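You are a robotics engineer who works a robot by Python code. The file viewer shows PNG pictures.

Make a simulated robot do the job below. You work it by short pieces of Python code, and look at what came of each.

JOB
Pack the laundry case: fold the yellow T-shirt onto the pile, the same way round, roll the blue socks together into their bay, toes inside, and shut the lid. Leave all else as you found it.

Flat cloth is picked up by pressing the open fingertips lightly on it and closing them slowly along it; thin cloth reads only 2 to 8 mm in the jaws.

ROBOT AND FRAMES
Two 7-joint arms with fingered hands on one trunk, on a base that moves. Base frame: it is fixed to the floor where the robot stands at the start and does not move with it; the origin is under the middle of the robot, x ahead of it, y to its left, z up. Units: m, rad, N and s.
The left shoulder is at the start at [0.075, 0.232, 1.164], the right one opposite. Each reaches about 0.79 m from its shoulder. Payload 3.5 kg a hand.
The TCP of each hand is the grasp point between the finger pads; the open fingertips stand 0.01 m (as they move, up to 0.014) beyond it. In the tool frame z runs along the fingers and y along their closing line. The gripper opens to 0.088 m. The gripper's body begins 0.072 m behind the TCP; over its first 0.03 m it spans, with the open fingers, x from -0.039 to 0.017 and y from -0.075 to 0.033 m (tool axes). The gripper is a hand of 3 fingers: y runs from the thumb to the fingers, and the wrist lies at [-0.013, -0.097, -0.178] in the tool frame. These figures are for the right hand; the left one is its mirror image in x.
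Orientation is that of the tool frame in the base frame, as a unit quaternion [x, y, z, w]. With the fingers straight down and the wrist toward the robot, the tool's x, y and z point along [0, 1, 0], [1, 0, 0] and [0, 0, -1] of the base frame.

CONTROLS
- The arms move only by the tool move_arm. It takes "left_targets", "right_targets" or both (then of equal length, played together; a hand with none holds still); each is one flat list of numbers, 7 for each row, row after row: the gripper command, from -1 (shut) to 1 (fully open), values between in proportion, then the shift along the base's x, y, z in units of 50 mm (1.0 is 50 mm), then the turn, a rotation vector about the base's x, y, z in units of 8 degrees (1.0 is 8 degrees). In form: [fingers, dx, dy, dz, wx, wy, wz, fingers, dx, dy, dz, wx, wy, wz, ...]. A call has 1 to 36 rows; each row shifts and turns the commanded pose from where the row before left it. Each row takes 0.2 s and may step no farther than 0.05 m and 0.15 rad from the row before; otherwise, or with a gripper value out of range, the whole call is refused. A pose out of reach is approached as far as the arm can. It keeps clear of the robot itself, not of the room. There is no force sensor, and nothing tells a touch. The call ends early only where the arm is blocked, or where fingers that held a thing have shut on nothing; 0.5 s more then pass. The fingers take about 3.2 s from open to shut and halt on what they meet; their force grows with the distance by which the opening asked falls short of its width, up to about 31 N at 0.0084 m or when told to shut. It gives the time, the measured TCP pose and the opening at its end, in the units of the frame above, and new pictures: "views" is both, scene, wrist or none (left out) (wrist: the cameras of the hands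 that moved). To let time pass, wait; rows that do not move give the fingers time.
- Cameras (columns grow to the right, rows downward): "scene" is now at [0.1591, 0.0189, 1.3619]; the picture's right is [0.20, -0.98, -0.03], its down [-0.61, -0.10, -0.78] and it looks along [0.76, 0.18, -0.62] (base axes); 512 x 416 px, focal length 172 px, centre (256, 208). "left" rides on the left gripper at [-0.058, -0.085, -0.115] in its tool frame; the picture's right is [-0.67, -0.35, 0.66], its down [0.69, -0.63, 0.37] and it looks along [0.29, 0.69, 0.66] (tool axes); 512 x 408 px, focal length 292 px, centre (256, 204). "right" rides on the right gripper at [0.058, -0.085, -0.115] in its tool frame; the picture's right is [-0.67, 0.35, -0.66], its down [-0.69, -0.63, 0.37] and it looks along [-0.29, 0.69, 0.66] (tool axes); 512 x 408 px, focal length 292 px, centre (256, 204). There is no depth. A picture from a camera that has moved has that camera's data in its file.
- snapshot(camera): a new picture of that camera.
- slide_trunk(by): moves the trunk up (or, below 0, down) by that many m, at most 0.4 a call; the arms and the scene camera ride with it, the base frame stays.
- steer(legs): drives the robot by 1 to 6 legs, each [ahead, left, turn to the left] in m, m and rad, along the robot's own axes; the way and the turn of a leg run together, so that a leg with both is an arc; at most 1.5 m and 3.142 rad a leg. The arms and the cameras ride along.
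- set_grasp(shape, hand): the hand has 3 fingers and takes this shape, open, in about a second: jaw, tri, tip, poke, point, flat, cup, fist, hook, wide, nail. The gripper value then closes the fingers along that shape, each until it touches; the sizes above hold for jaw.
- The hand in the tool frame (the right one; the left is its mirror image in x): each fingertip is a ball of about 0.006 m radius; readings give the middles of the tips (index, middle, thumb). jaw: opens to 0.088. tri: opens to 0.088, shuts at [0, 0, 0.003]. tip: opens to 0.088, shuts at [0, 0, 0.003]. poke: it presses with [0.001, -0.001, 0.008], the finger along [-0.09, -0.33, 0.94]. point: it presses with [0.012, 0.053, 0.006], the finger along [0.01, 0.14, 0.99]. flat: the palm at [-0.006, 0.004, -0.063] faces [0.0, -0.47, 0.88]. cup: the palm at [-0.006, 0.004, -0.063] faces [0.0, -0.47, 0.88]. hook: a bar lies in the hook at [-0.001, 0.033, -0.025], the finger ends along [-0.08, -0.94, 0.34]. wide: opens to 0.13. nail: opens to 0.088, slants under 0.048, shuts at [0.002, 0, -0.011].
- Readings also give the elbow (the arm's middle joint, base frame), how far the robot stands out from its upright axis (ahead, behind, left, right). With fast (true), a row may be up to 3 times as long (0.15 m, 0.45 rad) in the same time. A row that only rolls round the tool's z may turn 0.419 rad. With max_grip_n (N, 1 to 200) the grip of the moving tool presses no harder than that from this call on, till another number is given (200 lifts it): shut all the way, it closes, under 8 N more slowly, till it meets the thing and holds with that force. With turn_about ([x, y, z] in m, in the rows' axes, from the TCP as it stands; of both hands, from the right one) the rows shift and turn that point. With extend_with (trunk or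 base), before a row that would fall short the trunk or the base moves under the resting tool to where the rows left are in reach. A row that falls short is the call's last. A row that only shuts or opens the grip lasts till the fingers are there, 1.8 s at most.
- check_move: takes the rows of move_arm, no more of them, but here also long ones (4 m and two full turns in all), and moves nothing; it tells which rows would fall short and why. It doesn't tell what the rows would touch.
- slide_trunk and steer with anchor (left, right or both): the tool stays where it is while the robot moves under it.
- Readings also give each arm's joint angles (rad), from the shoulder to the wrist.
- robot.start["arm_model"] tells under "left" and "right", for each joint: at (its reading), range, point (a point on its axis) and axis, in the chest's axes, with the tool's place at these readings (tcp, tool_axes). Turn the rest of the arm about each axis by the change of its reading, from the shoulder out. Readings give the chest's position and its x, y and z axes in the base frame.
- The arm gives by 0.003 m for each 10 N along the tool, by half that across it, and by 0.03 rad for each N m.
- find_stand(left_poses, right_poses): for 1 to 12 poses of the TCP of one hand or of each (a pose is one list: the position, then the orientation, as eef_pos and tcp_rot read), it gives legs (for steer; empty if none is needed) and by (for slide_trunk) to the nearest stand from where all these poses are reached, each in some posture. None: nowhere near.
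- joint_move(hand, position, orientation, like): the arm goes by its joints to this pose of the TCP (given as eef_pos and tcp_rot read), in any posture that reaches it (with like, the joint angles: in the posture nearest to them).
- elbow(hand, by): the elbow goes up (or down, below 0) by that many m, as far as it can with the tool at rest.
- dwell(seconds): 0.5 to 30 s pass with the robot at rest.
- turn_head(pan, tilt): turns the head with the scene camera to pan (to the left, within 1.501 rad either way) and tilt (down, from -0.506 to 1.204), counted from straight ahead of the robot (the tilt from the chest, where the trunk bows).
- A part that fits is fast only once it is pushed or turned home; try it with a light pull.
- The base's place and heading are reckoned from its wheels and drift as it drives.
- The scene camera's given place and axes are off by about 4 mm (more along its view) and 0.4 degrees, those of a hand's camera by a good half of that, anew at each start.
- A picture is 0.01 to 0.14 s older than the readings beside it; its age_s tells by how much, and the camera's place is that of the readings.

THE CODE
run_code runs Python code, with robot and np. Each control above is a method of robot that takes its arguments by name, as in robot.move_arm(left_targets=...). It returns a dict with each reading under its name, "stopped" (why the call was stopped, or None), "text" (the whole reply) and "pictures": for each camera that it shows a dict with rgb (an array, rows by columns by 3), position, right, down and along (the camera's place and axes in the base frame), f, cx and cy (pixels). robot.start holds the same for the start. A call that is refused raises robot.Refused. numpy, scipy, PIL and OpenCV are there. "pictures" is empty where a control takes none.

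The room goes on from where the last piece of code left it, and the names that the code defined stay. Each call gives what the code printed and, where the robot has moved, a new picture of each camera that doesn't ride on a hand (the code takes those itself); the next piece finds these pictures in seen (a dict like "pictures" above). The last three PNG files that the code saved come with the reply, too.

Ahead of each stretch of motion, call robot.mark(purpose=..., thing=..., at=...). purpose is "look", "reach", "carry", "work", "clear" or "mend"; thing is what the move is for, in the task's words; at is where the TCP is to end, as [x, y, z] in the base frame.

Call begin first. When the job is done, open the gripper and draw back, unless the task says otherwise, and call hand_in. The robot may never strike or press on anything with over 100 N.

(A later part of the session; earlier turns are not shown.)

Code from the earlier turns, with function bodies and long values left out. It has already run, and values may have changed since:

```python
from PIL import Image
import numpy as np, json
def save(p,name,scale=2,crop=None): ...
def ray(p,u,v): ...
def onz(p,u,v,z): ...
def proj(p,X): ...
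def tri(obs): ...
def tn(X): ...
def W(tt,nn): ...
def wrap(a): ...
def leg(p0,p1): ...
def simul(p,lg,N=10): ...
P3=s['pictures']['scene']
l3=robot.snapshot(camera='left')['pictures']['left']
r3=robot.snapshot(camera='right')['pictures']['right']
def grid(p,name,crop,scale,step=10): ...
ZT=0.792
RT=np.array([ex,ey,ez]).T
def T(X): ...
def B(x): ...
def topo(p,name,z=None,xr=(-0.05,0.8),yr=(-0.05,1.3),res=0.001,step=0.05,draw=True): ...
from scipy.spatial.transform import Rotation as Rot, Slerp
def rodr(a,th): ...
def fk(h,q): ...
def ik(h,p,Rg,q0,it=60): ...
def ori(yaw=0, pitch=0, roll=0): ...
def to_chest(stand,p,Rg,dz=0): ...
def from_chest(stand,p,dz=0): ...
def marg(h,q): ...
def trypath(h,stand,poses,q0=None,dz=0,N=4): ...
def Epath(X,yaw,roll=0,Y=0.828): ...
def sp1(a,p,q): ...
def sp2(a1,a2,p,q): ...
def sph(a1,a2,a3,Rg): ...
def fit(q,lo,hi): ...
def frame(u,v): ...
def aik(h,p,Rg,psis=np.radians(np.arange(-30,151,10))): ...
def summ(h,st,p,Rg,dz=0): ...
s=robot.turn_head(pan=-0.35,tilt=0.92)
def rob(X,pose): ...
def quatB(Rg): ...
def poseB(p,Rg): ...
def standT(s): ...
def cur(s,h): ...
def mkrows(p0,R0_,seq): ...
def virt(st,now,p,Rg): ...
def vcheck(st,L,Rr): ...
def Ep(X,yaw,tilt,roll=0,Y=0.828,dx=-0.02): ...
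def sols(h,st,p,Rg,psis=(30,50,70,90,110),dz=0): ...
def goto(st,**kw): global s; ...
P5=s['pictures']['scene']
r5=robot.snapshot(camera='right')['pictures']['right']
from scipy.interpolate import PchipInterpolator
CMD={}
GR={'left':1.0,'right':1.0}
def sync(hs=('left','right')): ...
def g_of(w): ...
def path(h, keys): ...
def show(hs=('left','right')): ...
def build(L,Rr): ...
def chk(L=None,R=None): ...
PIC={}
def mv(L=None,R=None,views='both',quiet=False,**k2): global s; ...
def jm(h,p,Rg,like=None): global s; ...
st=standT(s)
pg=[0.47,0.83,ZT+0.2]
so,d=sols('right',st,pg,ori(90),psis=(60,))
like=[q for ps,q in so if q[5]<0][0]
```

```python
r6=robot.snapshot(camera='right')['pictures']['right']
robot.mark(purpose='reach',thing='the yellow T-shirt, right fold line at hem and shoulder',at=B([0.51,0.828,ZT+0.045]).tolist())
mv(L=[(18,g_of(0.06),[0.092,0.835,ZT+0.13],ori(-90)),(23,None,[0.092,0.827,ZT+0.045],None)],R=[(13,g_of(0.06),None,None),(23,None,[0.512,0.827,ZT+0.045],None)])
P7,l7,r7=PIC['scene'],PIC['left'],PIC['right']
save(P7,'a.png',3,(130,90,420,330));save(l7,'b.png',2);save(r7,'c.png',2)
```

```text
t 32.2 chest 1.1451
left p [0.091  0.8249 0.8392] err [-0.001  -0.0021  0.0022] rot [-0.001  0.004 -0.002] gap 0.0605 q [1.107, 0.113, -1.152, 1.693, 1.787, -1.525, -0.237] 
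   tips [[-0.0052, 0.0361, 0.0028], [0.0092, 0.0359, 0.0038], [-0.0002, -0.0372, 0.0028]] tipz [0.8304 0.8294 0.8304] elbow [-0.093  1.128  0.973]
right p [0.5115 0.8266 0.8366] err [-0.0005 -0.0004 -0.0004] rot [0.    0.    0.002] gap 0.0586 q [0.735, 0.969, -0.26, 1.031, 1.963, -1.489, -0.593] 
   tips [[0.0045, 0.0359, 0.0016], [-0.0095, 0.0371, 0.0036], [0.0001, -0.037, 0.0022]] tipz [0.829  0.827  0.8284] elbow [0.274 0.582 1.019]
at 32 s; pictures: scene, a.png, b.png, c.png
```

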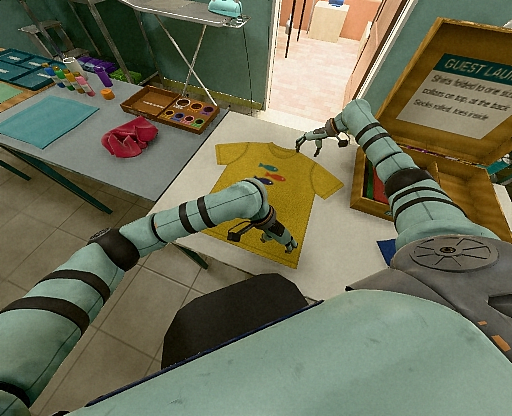

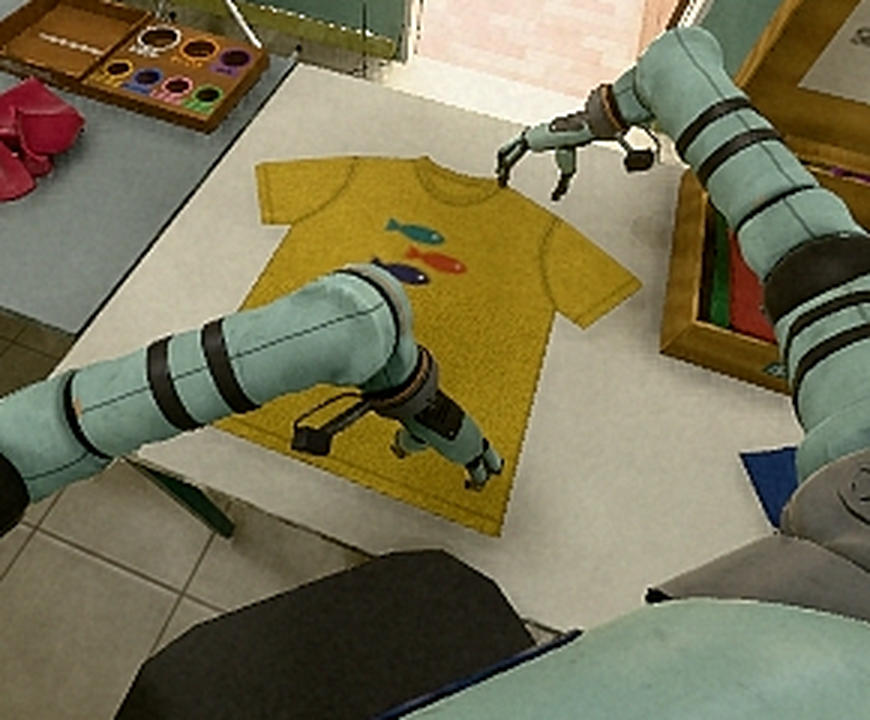

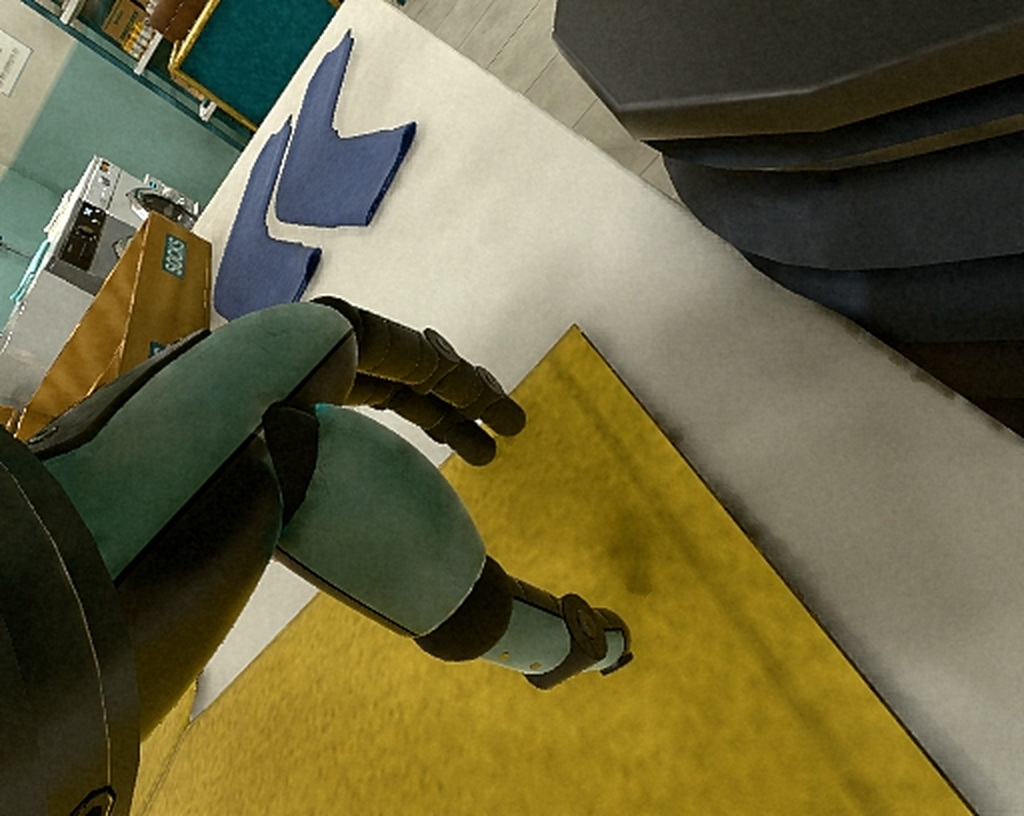

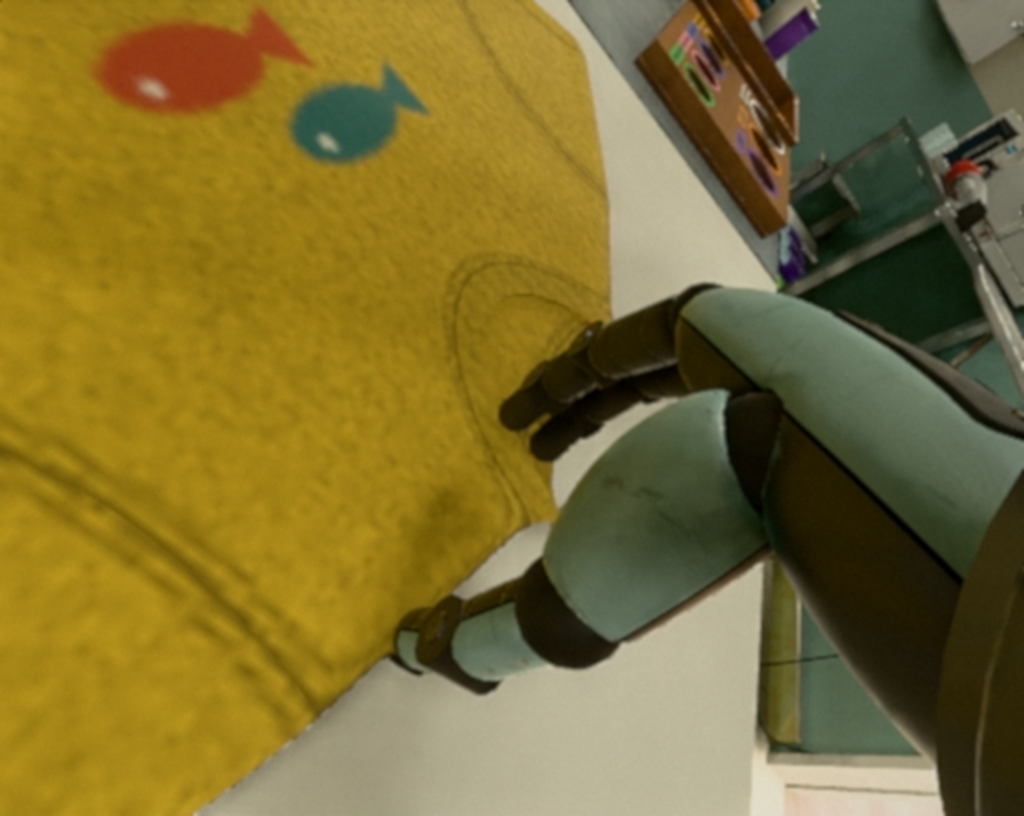

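```python
def fish(p,guess):
    # white eye near the projected guess
    u,v=proj(p,B(guess));im=p['rgb'].astype(float);r_=int(max(4,0.009*p['f']/np.linalg.norm(B(guess)-p['position'])))+2
    u0,v0=int(u)-r_,int(v)-r_;sub=im[v0:v0+2*r_+1,u0:u0+2*r_+1].min(axis=2);w=np.clip(sub-(sub.max()*0.75+sub.min()*0.25),0,None)
    yy,xx=np.mgrid[:sub.shape[0],:sub.shape[1]];return u0+(w*xx).sum()/w.sum()+.5,v0+(w*yy).sum()/w.sum()+.5
for g in([0.412,0.925,ZT],[0.376,0.881,ZT]):
    o=[(p,*fish(p,g)) for p in(r5,r6,r7)];print([np.round(x[1:],1) for x in o]);X,e=tri(o);print(T(X),e)
    X,e=tri(o[1:]);print(T(X),e)
X,e=tri([(l7,288,161.8),(P5,595/2,538/2)]);print(T(X),e)
for z in(0.788,0.792,0.796): print(z,T(onz(l7,288,161.8,z)),T(onz(P5,595/2,538/2,z)),T(onz(l7,207.5,61.5,z)),T(onz(l7,160,125,z)), T(onz(l7,511,220,z)),T(onz(l7,200,3,z)))
a=topo(l7,None,xr=(-0.05,0.3),yr=(0.4,1.0),res=0.0006);b=topo(r7,None,xr=(0.3,0.65),yr=(0.65,1.25),res=0.0006)
Image.fromarray(np.vstack([b,a])).save('a.png')
```

```text
[array([181.4, 279.8]), array([127.6, 197.4]), array([169.1,  79.8])]
[0.4063 0.9254 0.8018] [array([-0.1, -0.3]), array([1.7, 1.7]), array([-2.8, -2.6])]
[0.4058 0.9288 0.7982] [array([2.1, 0.7]), array([-3. , -1.5])]
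[array([170.3, 304.8]), array([ 70. , 200.5]), array([84.5, 62.8])]
[0.3721 0.8828 0.7979] [array([-0.4, -0.3]), array([2.3, 2.7]), array([-3.6, -4.3])]
[0.3692 0.8886 0.7893] [array([2.4, 0.2]), array([-3.8, -1.2])]
[0.0587 0.7385 0.7988] [array([-0.4,  0.2]), array([-0. ,  0.1])]
0.788 [0.0601 0.7268 0.788 ] [0.062  0.7363 0.788 ] [0.0599 0.436  0.788 ] [0.1867 0.4382 0.788 ] [-0.0026  0.8633  0.788 ] [-0.0024  0.2049  0.788 ]
0.792 [0.0595 0.7312 0.792 ] [0.0609 0.7371 0.792 ] [0.0593 0.4473 0.792 ] [0.183  0.4495 0.792 ] [-0.0017  0.8644  0.792 ] [-0.0016  0.2217  0.792 ]
0.796 [0.0588 0.7356 0.796 ] [0.0598 0.7379 0.796 ] [0.0586 0.4587 0.796 ] [0.1793 0.4607 0.796 ] [-0.0009  0.8655  0.796 ] [-0.0007  0.2386  0.796 ]
at 32 s; pictures: a.png
```

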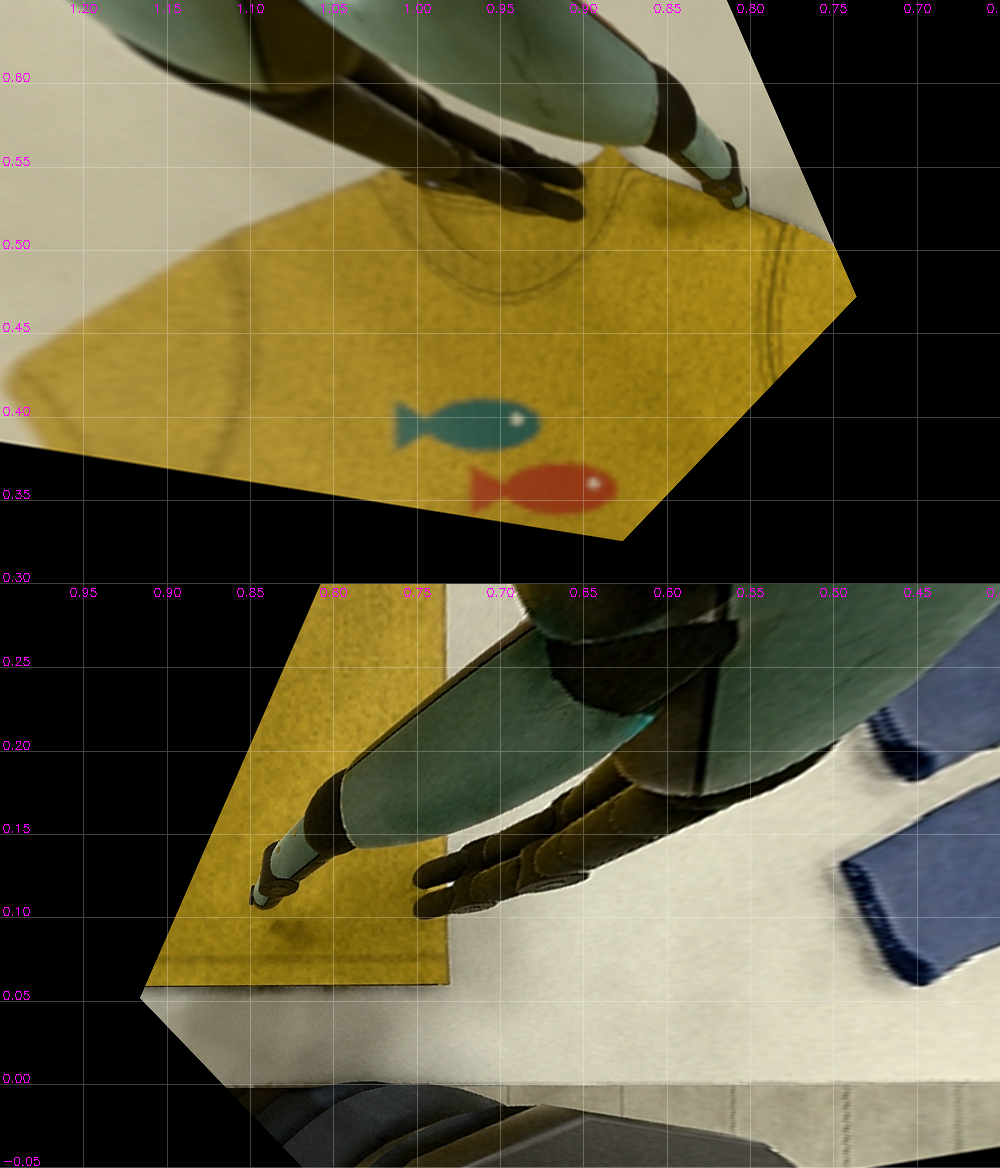

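```python
for g in([0.412,0.925,0.802],[0.376,0.881,0.802]):
    o=[(p,*fish(p,g)) for p in(r5,r6,r7)];print([np.round(x[1:],1) for x in o]);X,e=tri(o);print(T(X),e)
    X,e=tri(o[1:]);print(T(X),e)
    X,e=tri([o[2],(P5,*fish(P5,g))]);print(T(X),e)
for z in(0.797,0.80,0.803,0.806):
    print(z,T(onz(l7,207.5,61.5,z)),T(onz(P3,763/3,734/3,z)),T(onz(r3,15,214.5,z)),'|',T(onz(l7,288,161.8,z)),T(onz(l3,797/2,343,z)),T(onz(P5,595/2,538/2,z)))
save(l7,'a.png',6,(120,0,320,180))
```

```text
[array([181.4, 279.8]), array([127.5, 197. ]), array([164.4,  72.4])]
[0.4039 0.9242 0.805 ] [array([-0.2,  0.3]), array([0.4, 0.1]), array([ 0.4, -0.2])]
[0.4036 0.9242 0.8045] [array([0.1, 0.1]), array([-0.1, -0.1])]
[0.4046 0.9217 0.8068] [array([ 0.4, -0.1]), array([0. , 0.1])]
[array([170.3, 304.8]), array([ 69.8, 198.5]), array([78.8, 46.8])]
[0.3689 0.8818 0.8049] [array([-0.2,  0.2]), array([0.7, 0.4]), array([-0.4, -0.7])]
[0.3684 0.8824 0.8038] [array([0.5, 0.1]), array([-0.8, -0.3])]
[0.3699 0.8782 0.8066] [array([-3.2,  0.3]), array([-0.2, -0.4])]
0.797 [0.0585 0.4615 0.797 ] [0.0579 0.4759 0.797 ] [0.0582 0.4797 0.797 ] | [0.0587 0.7367 0.797 ] [0.0617 0.7446 0.797 ] [0.0596 0.7381 0.797 ]
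0.8 [0.058 0.47  0.8  ] [0.0562 0.4759 0.8   ] [0.0572 0.4791 0.8   ] | [0.0582 0.74   0.8   ] [0.0611 0.7439 0.8   ] [0.0588 0.7387 0.8   ]
0.803 [0.0575 0.4785 0.803 ] [0.0545 0.4759 0.803 ] [0.0563 0.4785 0.803 ] | [0.0577 0.7433 0.803 ] [0.0605 0.7432 0.803 ] [0.058  0.7393 0.803 ]
0.806 [0.057 0.487 0.806] [0.0528 0.4759 0.806 ] [0.0553 0.4779 0.806 ] | [0.0572 0.7466 0.806 ] [0.0599 0.7425 0.806 ] [0.0572 0.7399 0.806 ]
at 32 s; pictures: a.png
```

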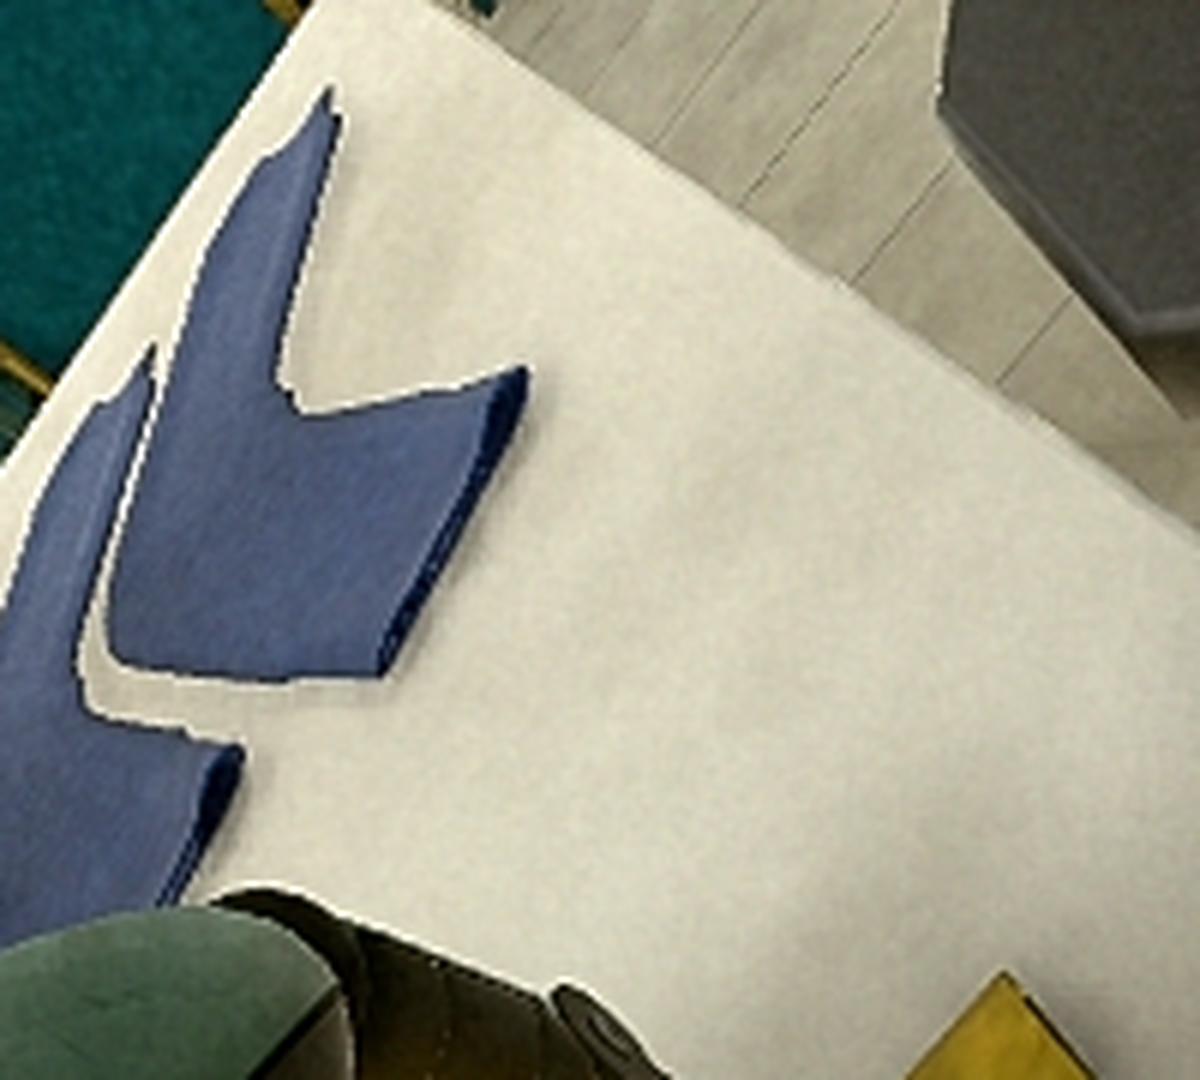

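```python
ZT=0.800;ZC=0.803
_=topo(P5,'a.png',z=ZC,xr=(-0.02,0.62),yr=(0.58,1.27),res=0.0007)
robot.mark(purpose='reach',thing='the yellow T-shirt, right fold line at hem and shoulder',at=B([0.503,0.826,0.81]).tolist())
mv(L=[(3,None,[0.086,0.828,0.817],None),(6,None,[0.086,0.828,0.809],None)],R=[(3,None,[0.503,0.826,0.819],None),(6,None,[0.503,0.826,0.811],None)])
save(PIC['left'],'b.png',3,(150,130,400,380));save(PIC['right'],'c.png',3,(120,130,370,380))
```

```text
t 33.9 chest 1.1452
left p [0.0851 0.8258 0.8113] err [-0.0009 -0.0022  0.0023] rot [-0.001  0.004 -0.002] gap 0.0605 q [1.045, 0.117, -1.183, 1.672, 1.733, -1.492, -0.295] 
   tips [[-0.0052, 0.0361, 0.0028], [0.0092, 0.0359, 0.0038], [-0.0002, -0.0372, 0.0028]] tipz [0.8025 0.8015 0.8025] elbow [-0.105  1.125  0.958]
right p [0.5032 0.8258 0.8114] err [ 0.0002 -0.0002  0.0004] rot [ 0.002 -0.001  0.   ] gap 0.0586 q [0.691, 0.941, -0.255, 1.038, 1.93, -1.438, -0.632] 
   tips [[0.0045, 0.0359, 0.0016], [-0.0095, 0.0371, 0.0036], [0.0001, -0.037, 0.0022]] tipz [0.8039 0.8019 0.8031] elbow [0.267 0.579 1.006]
at 34 s; pictures: scene, a.png, b.png, c.png
```

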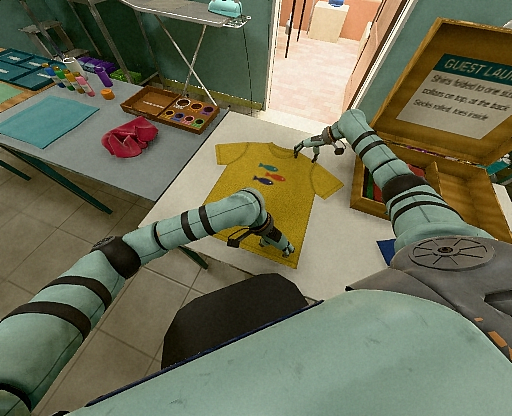

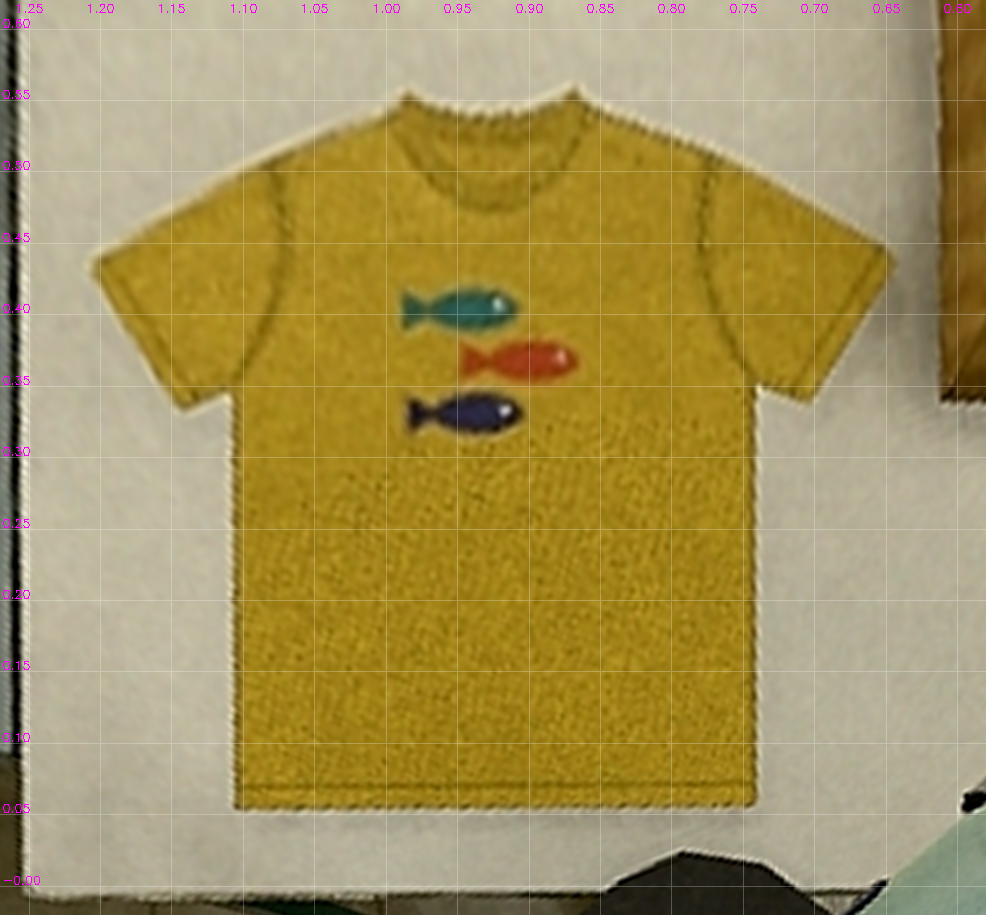

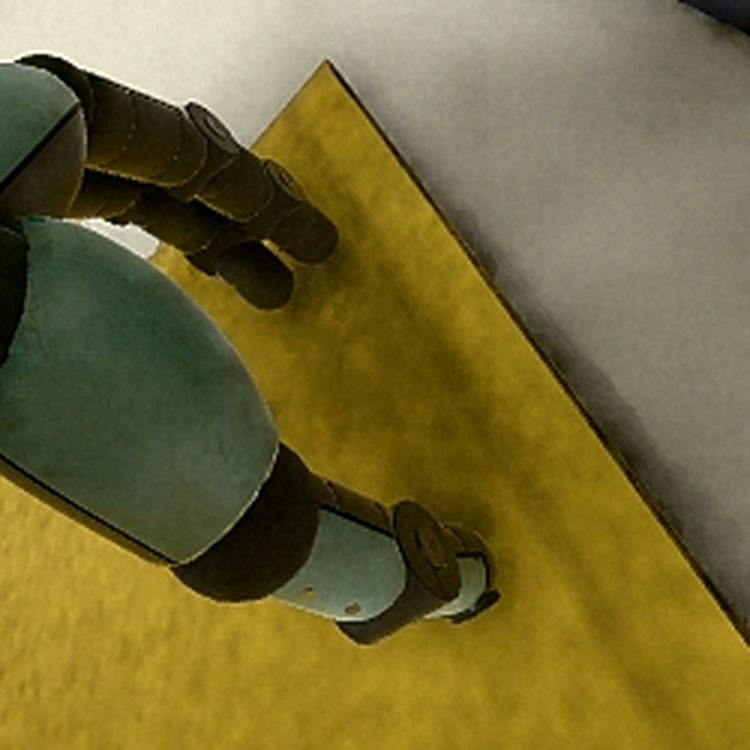

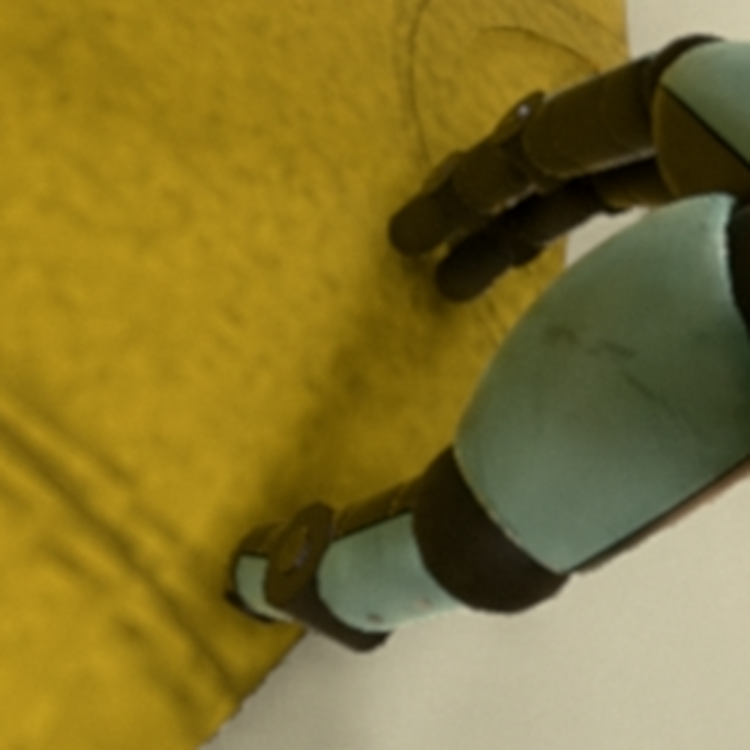

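```python
sync()
mv(L=[(2,None,[0.0851,0.8258,0.8083],None)],R=[(2,None,[0.5032,0.8258,0.8081],None)])
save(PIC['left'],'b.png',3,(150,130,400,380));save(PIC['right'],'c.png',3,(120,130,370,380))
```

```text
t 34.8 chest 1.1453
left p [0.0849 0.8262 0.8107] err [-0.0002  0.0004  0.0024] rot [-0.001 -0.002  0.003] gap 0.0602 q [1.042, 0.117, -1.183, 1.669, 1.731, -1.491, -0.3] 
   tips [[-0.0052, 0.0361, 0.0028], [0.0092, 0.0359, 0.0038], [-0.0002, -0.0372, 0.0028]] tipz [0.802  0.8009 0.8019] elbow [-0.105  1.126  0.957]
right p [0.5031 0.8262 0.8105] err [-0.0001  0.0004  0.0024] rot [ 0.004 -0.001  0.002] gap 0.0586 q [0.693, 0.935, -0.253, 1.03, 1.93, -1.435, -0.642] 
   tips [[0.0045, 0.0359, 0.0016], [-0.0095, 0.0371, 0.0036], [0.0001, -0.037, 0.0022]] tipz [0.8031 0.8011 0.8021] elbow [0.267 0.581 1.006]
at 35 s; pictures: scene, b.png, c.png
```

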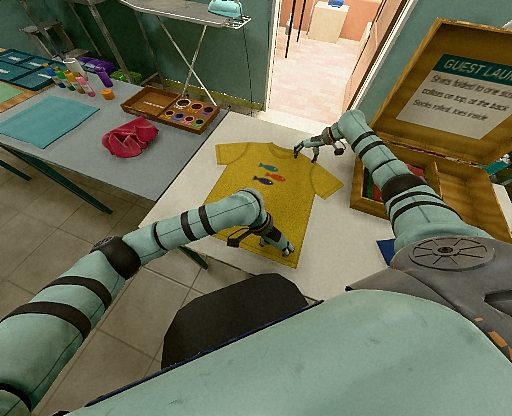

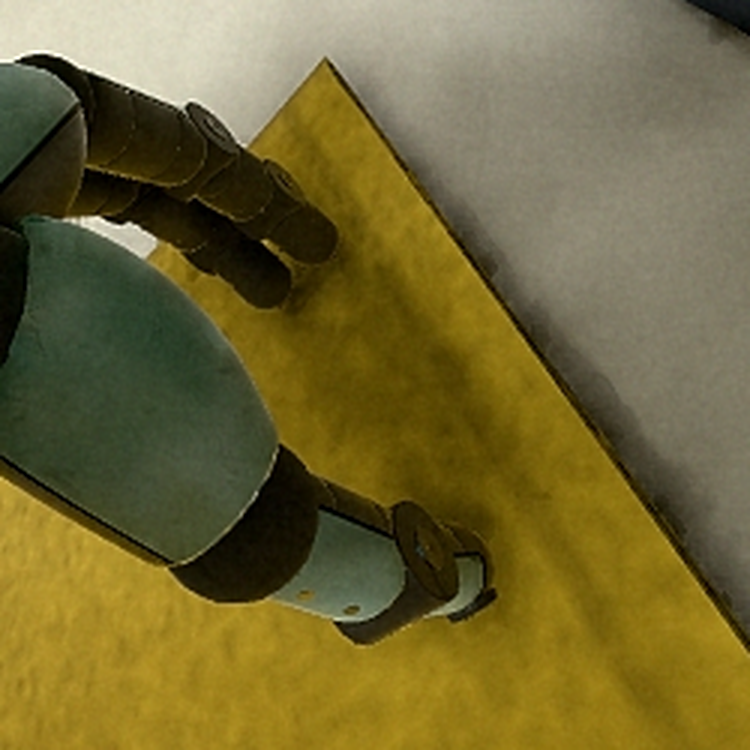

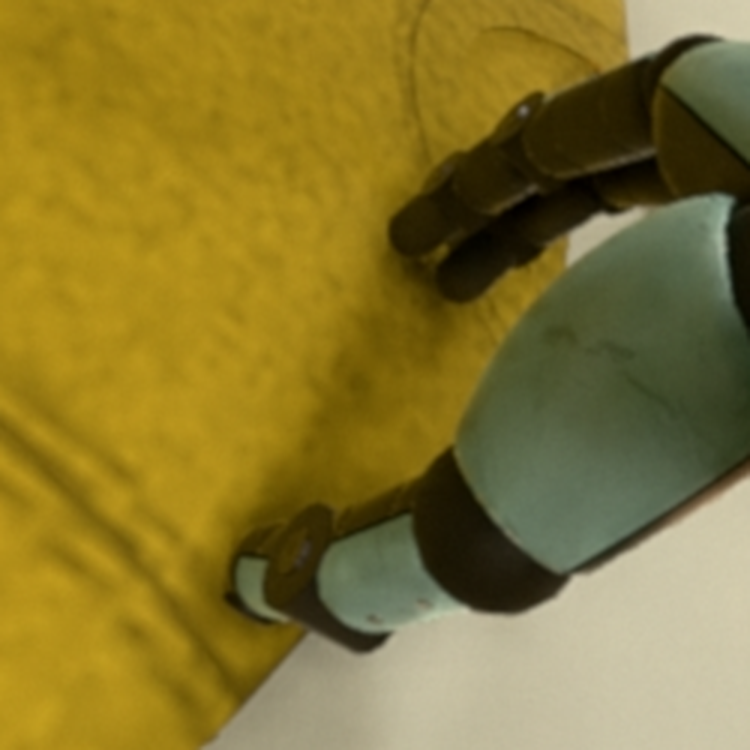

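```python
robot.mark(purpose='work',thing='pinch the yellow T-shirt on its right fold line',at=B(CMD['right'][0]).tolist())
mv(L=[(13,-1,None,None),(15,-1,None,None)],R=[(13,-1,None,None),(15,-1,None,None)])
save(PIC['scene'],'a.png',4,(170,110,370,290));save(PIC['left'],'b.png',2);save(PIC['right'],'c.png',2)
```

```text
t 40.2 chest 1.1452
left p [0.0852 0.8258 0.8105] err [0.0001 0.     0.0022] rot [-0.001 -0.002  0.   ] gap 0.007 q [1.044, 0.115, -1.183, 1.665, 1.735, -1.491, -0.302] 
   tips [[-0.0064, 0.0096, 0.003], [0.0086, 0.0088, 0.002], [-0.002, -0.0016, 0.0003]] tipz [0.8015 0.8025 0.8042] elbow [-0.105  1.125  0.957]
right p [0.5032 0.8262 0.8102] err [0.     0.0004 0.0021] rot [0.003 0.001 0.002] gap 0.0074 q [0.695, 0.935, -0.255, 1.028, 1.93, -1.438, -0.641] 
   tips [[0.0049, 0.0098, 0.0031], [-0.0088, 0.0088, 0.0023], [0.0015, -0.002, -0.0011]] tipz [0.8011 0.8019 0.8053] elbow [0.267 0.582 1.006]
at 40 s; pictures: scene, a.png, b.png, c.png
```

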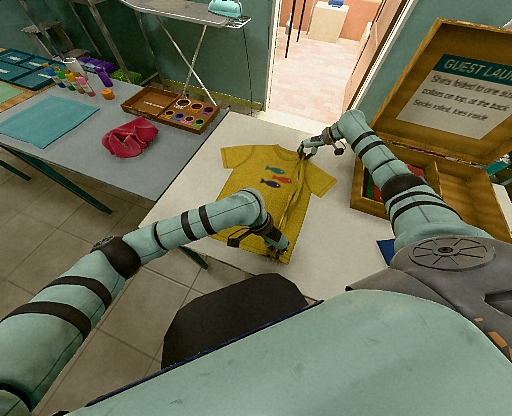

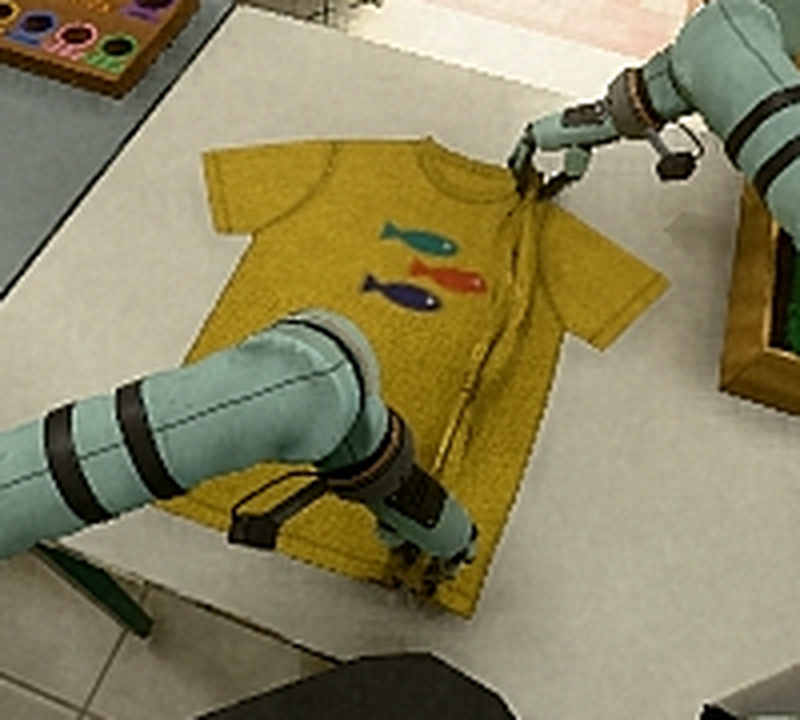

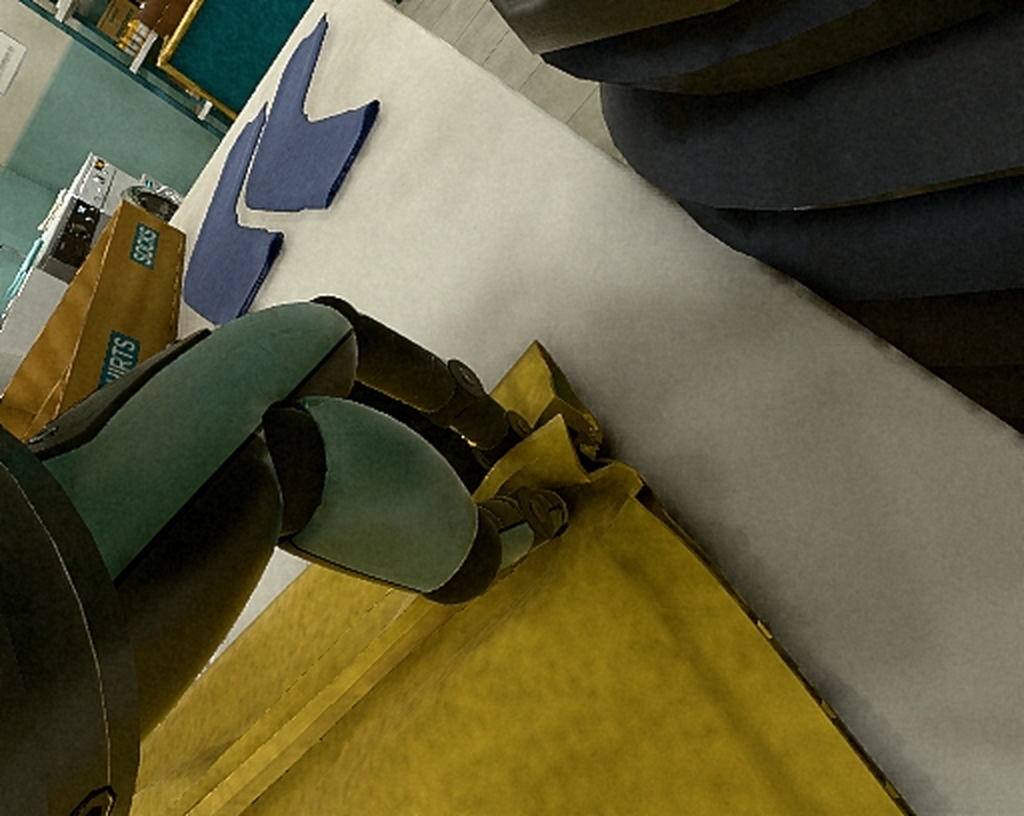

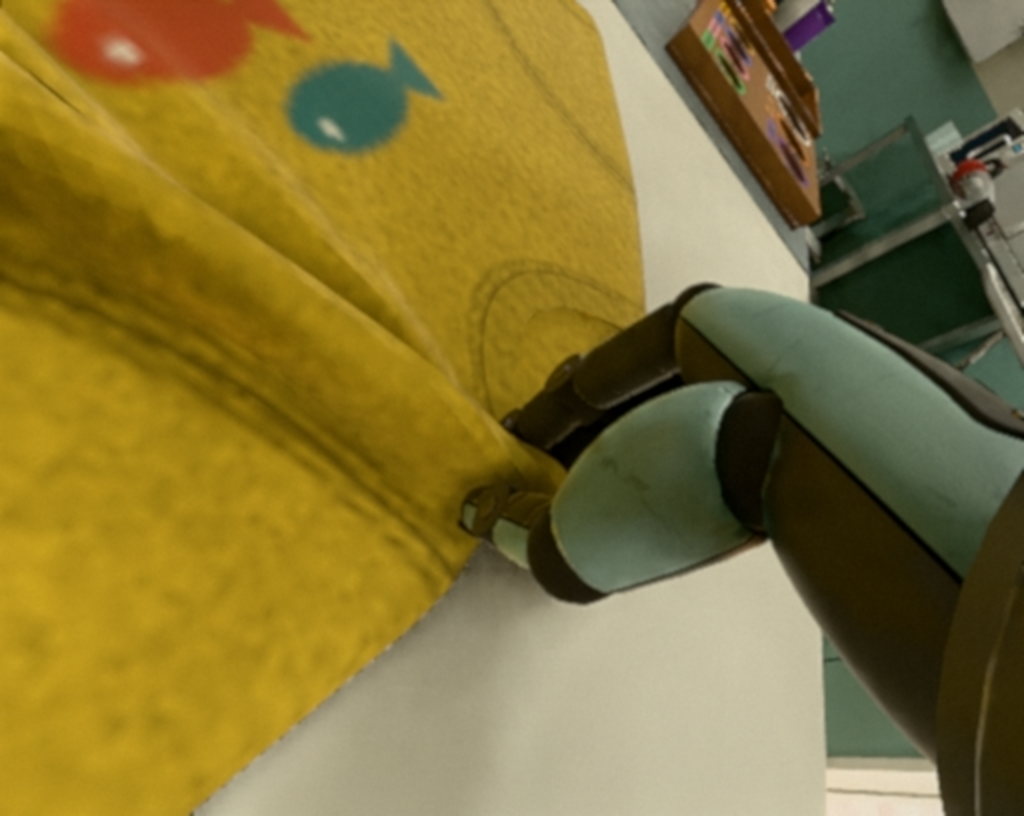

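```python
XL,XR=0.085,0.504
def both(keys,rl=None):
    # keys: (row,g,Y,z,pitch,rollR)
    return dict(L=[(k[0],k[1],[XL,k[2],k[3]],ori(-90,-k[4])) for k in keys],R=[(k[0],k[1],[XR,k[2],k[3]],ori(90,k[4],k[5])) for k in keys])
K=[(4,None,0.828,0.84,0,0),(12,None,0.832,1.02,0,-3),(21,None,0.825,1.185,0,-8)]
ok=chk(**both(K+[(28,None,1.0,0.99,0,-8),(36,None,0.82,0.82,20,-8)]))
if ok:
    robot.mark(purpose='work',thing='lift the yellow T-shirt by its right fold line',at=B([XR,0.825,1.185]).tolist())
    mv(**both(K))
    save(PIC['scene'],'a.png',3);save(PIC['left'],'b.png',2);save(PIC['right'],'c.png',2)
```

```text
left_targets 36 max step 0.052 0.044
right_targets 36 max step 0.052 0.044
every row is in reach
t 45.8 chest 1.1455
left p [0.085  0.825  1.1845] err [-0.     -0.     -0.0005] rot [ 0.001 -0.003 -0.002] gap 0.0064 q [1.908, 0.25, -0.757, 1.62, 2.569, -1.756, 0.164] 
   tips [[-0.0062, 0.0106, 0.0031], [0.0074, 0.0091, 0.0024], [-0.0027, -0.0013, -0.0006]] tipz [1.1754 1.1761 1.1791] elbow [-0.037  1.137  1.226]
right p [0.5043 0.8253 1.1845] err [ 0.0003  0.0003 -0.0005] rot [-0.002  0.001 -0.   ] gap 0.0074 q [1.389, 1.288, -0.41, 1.101, 2.332, -2.063, -0.014] 
   tips [[0.0049, 0.0098, 0.0031], [-0.0088, 0.0088, 0.0023], [0.0024, -0.0025, -0.0004]] tipz [1.1747 1.1774 1.1786] elbow [0.302 0.59  1.195]
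at 46 s; pictures: scene, a.png, b.png, c.png
```

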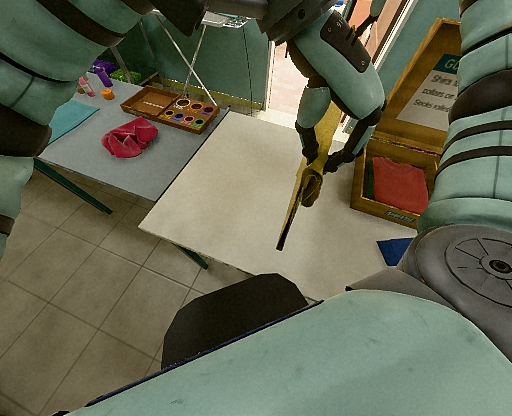

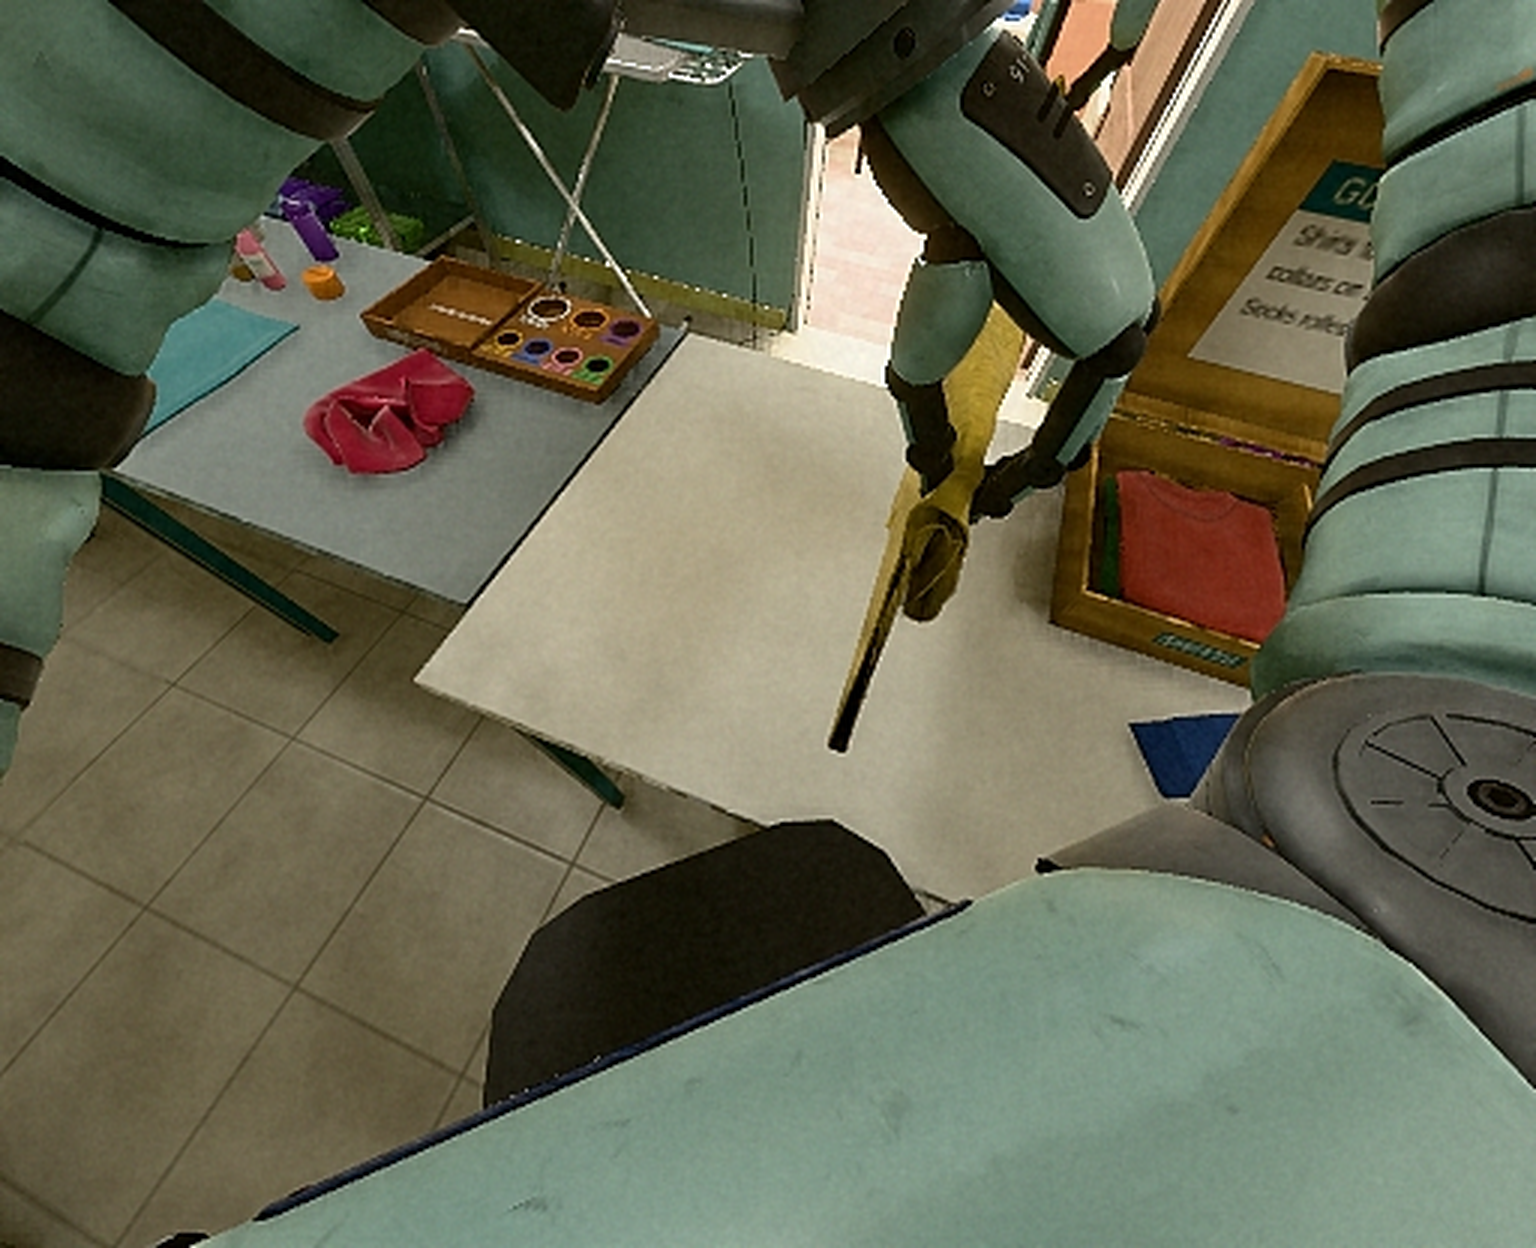

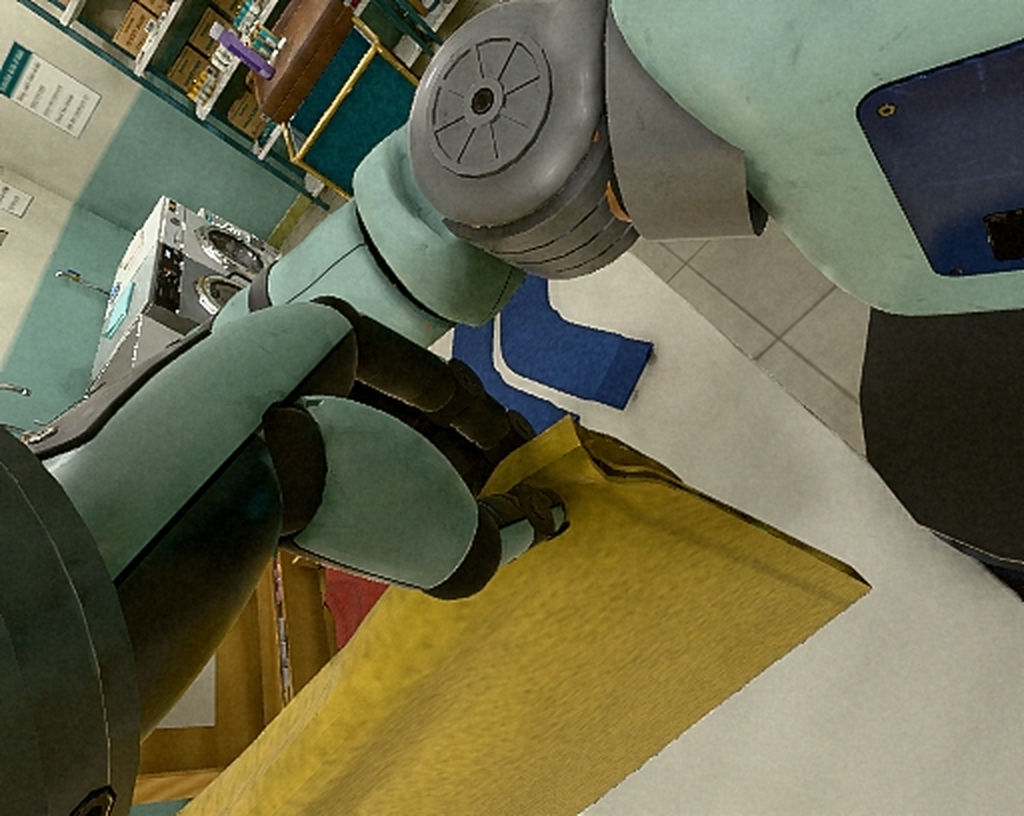

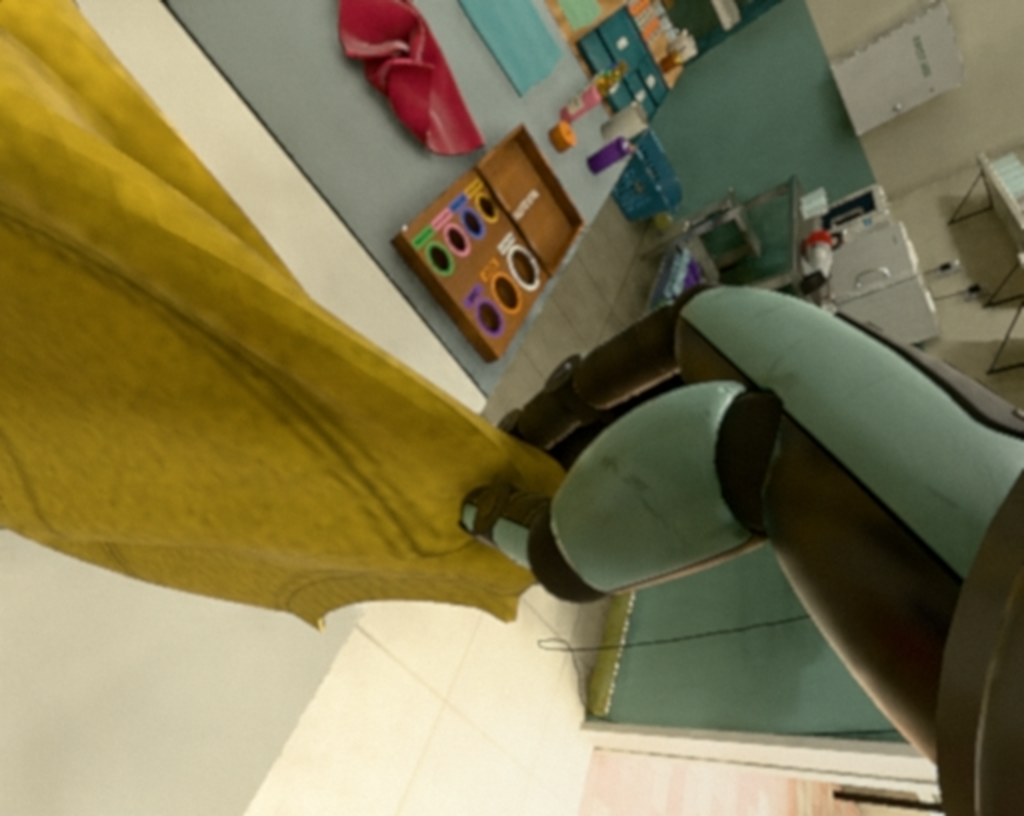

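```python
P8,l8,r8=PIC['scene'],PIC['left'],PIC['right']
X,e=tri([(P8,838/3,750/3),(l8,872/2,587/2)]);print('hem corner',T(X),e)
X,e=tri([(P8,915/3,505/3),(l8,570/2,416/2)]);print('ridge',T(X),e)
def onY(p,u,v,Y):
    o,d=ray(p,u,v);o=T(o);d=RT.T@d;return o+d*(Y-o[1])/d[1]
def onX(p,u,v,X):
    o,d=ray(p,u,v);o=T(o);d=RT.T@d;return o+d*(X-o[0])/d[0]
print(onY(l8,872/2,587/2,0.825),onY(l8,570/2,416/2,0.825),onY(l8,300,403,0.825))
print('collar',onY(r8,513/2,622/2,0.826),onY(r8,320/2,630/2,0.826),'sleeve',onY(r8,2,264,0.82))
print('flap',onX(P8,925/3,620/3,0.06),'sleeve',onY(P8,888/3,525/3,0.835))
X,e=tri([(P8,832/3,821/3),(l8,918/2,524/2)]);print('belly',T(X),e)
save(P8,'a.png',8,(255,120,355,265))
```

```text
hem corner [0.0564 0.8149 0.9117] [array([-0.9,  0.2]), array([-2.4, -0.9])]
ridge [0.0522 0.8325 1.2075] [array([ 3.4, -2.9]), array([10. ,  1.4])]
[0.0526 0.825  0.945 ] [0.0565 0.825  1.2042] [0.2936 0.825  0.8906]
collar [0.5485 0.826  1.1598] [0.5467 0.826  1.0494] sleeve [0.4382 0.82   0.8904]
flap [0.06   0.8089 1.1283] sleeve [0.3382 0.835  0.8814]
belly [0.0113 0.7957 0.8736] [array([ 0.5, -0.2]), array([1.4, 0.3])]
at 46 s; pictures: a.png
```

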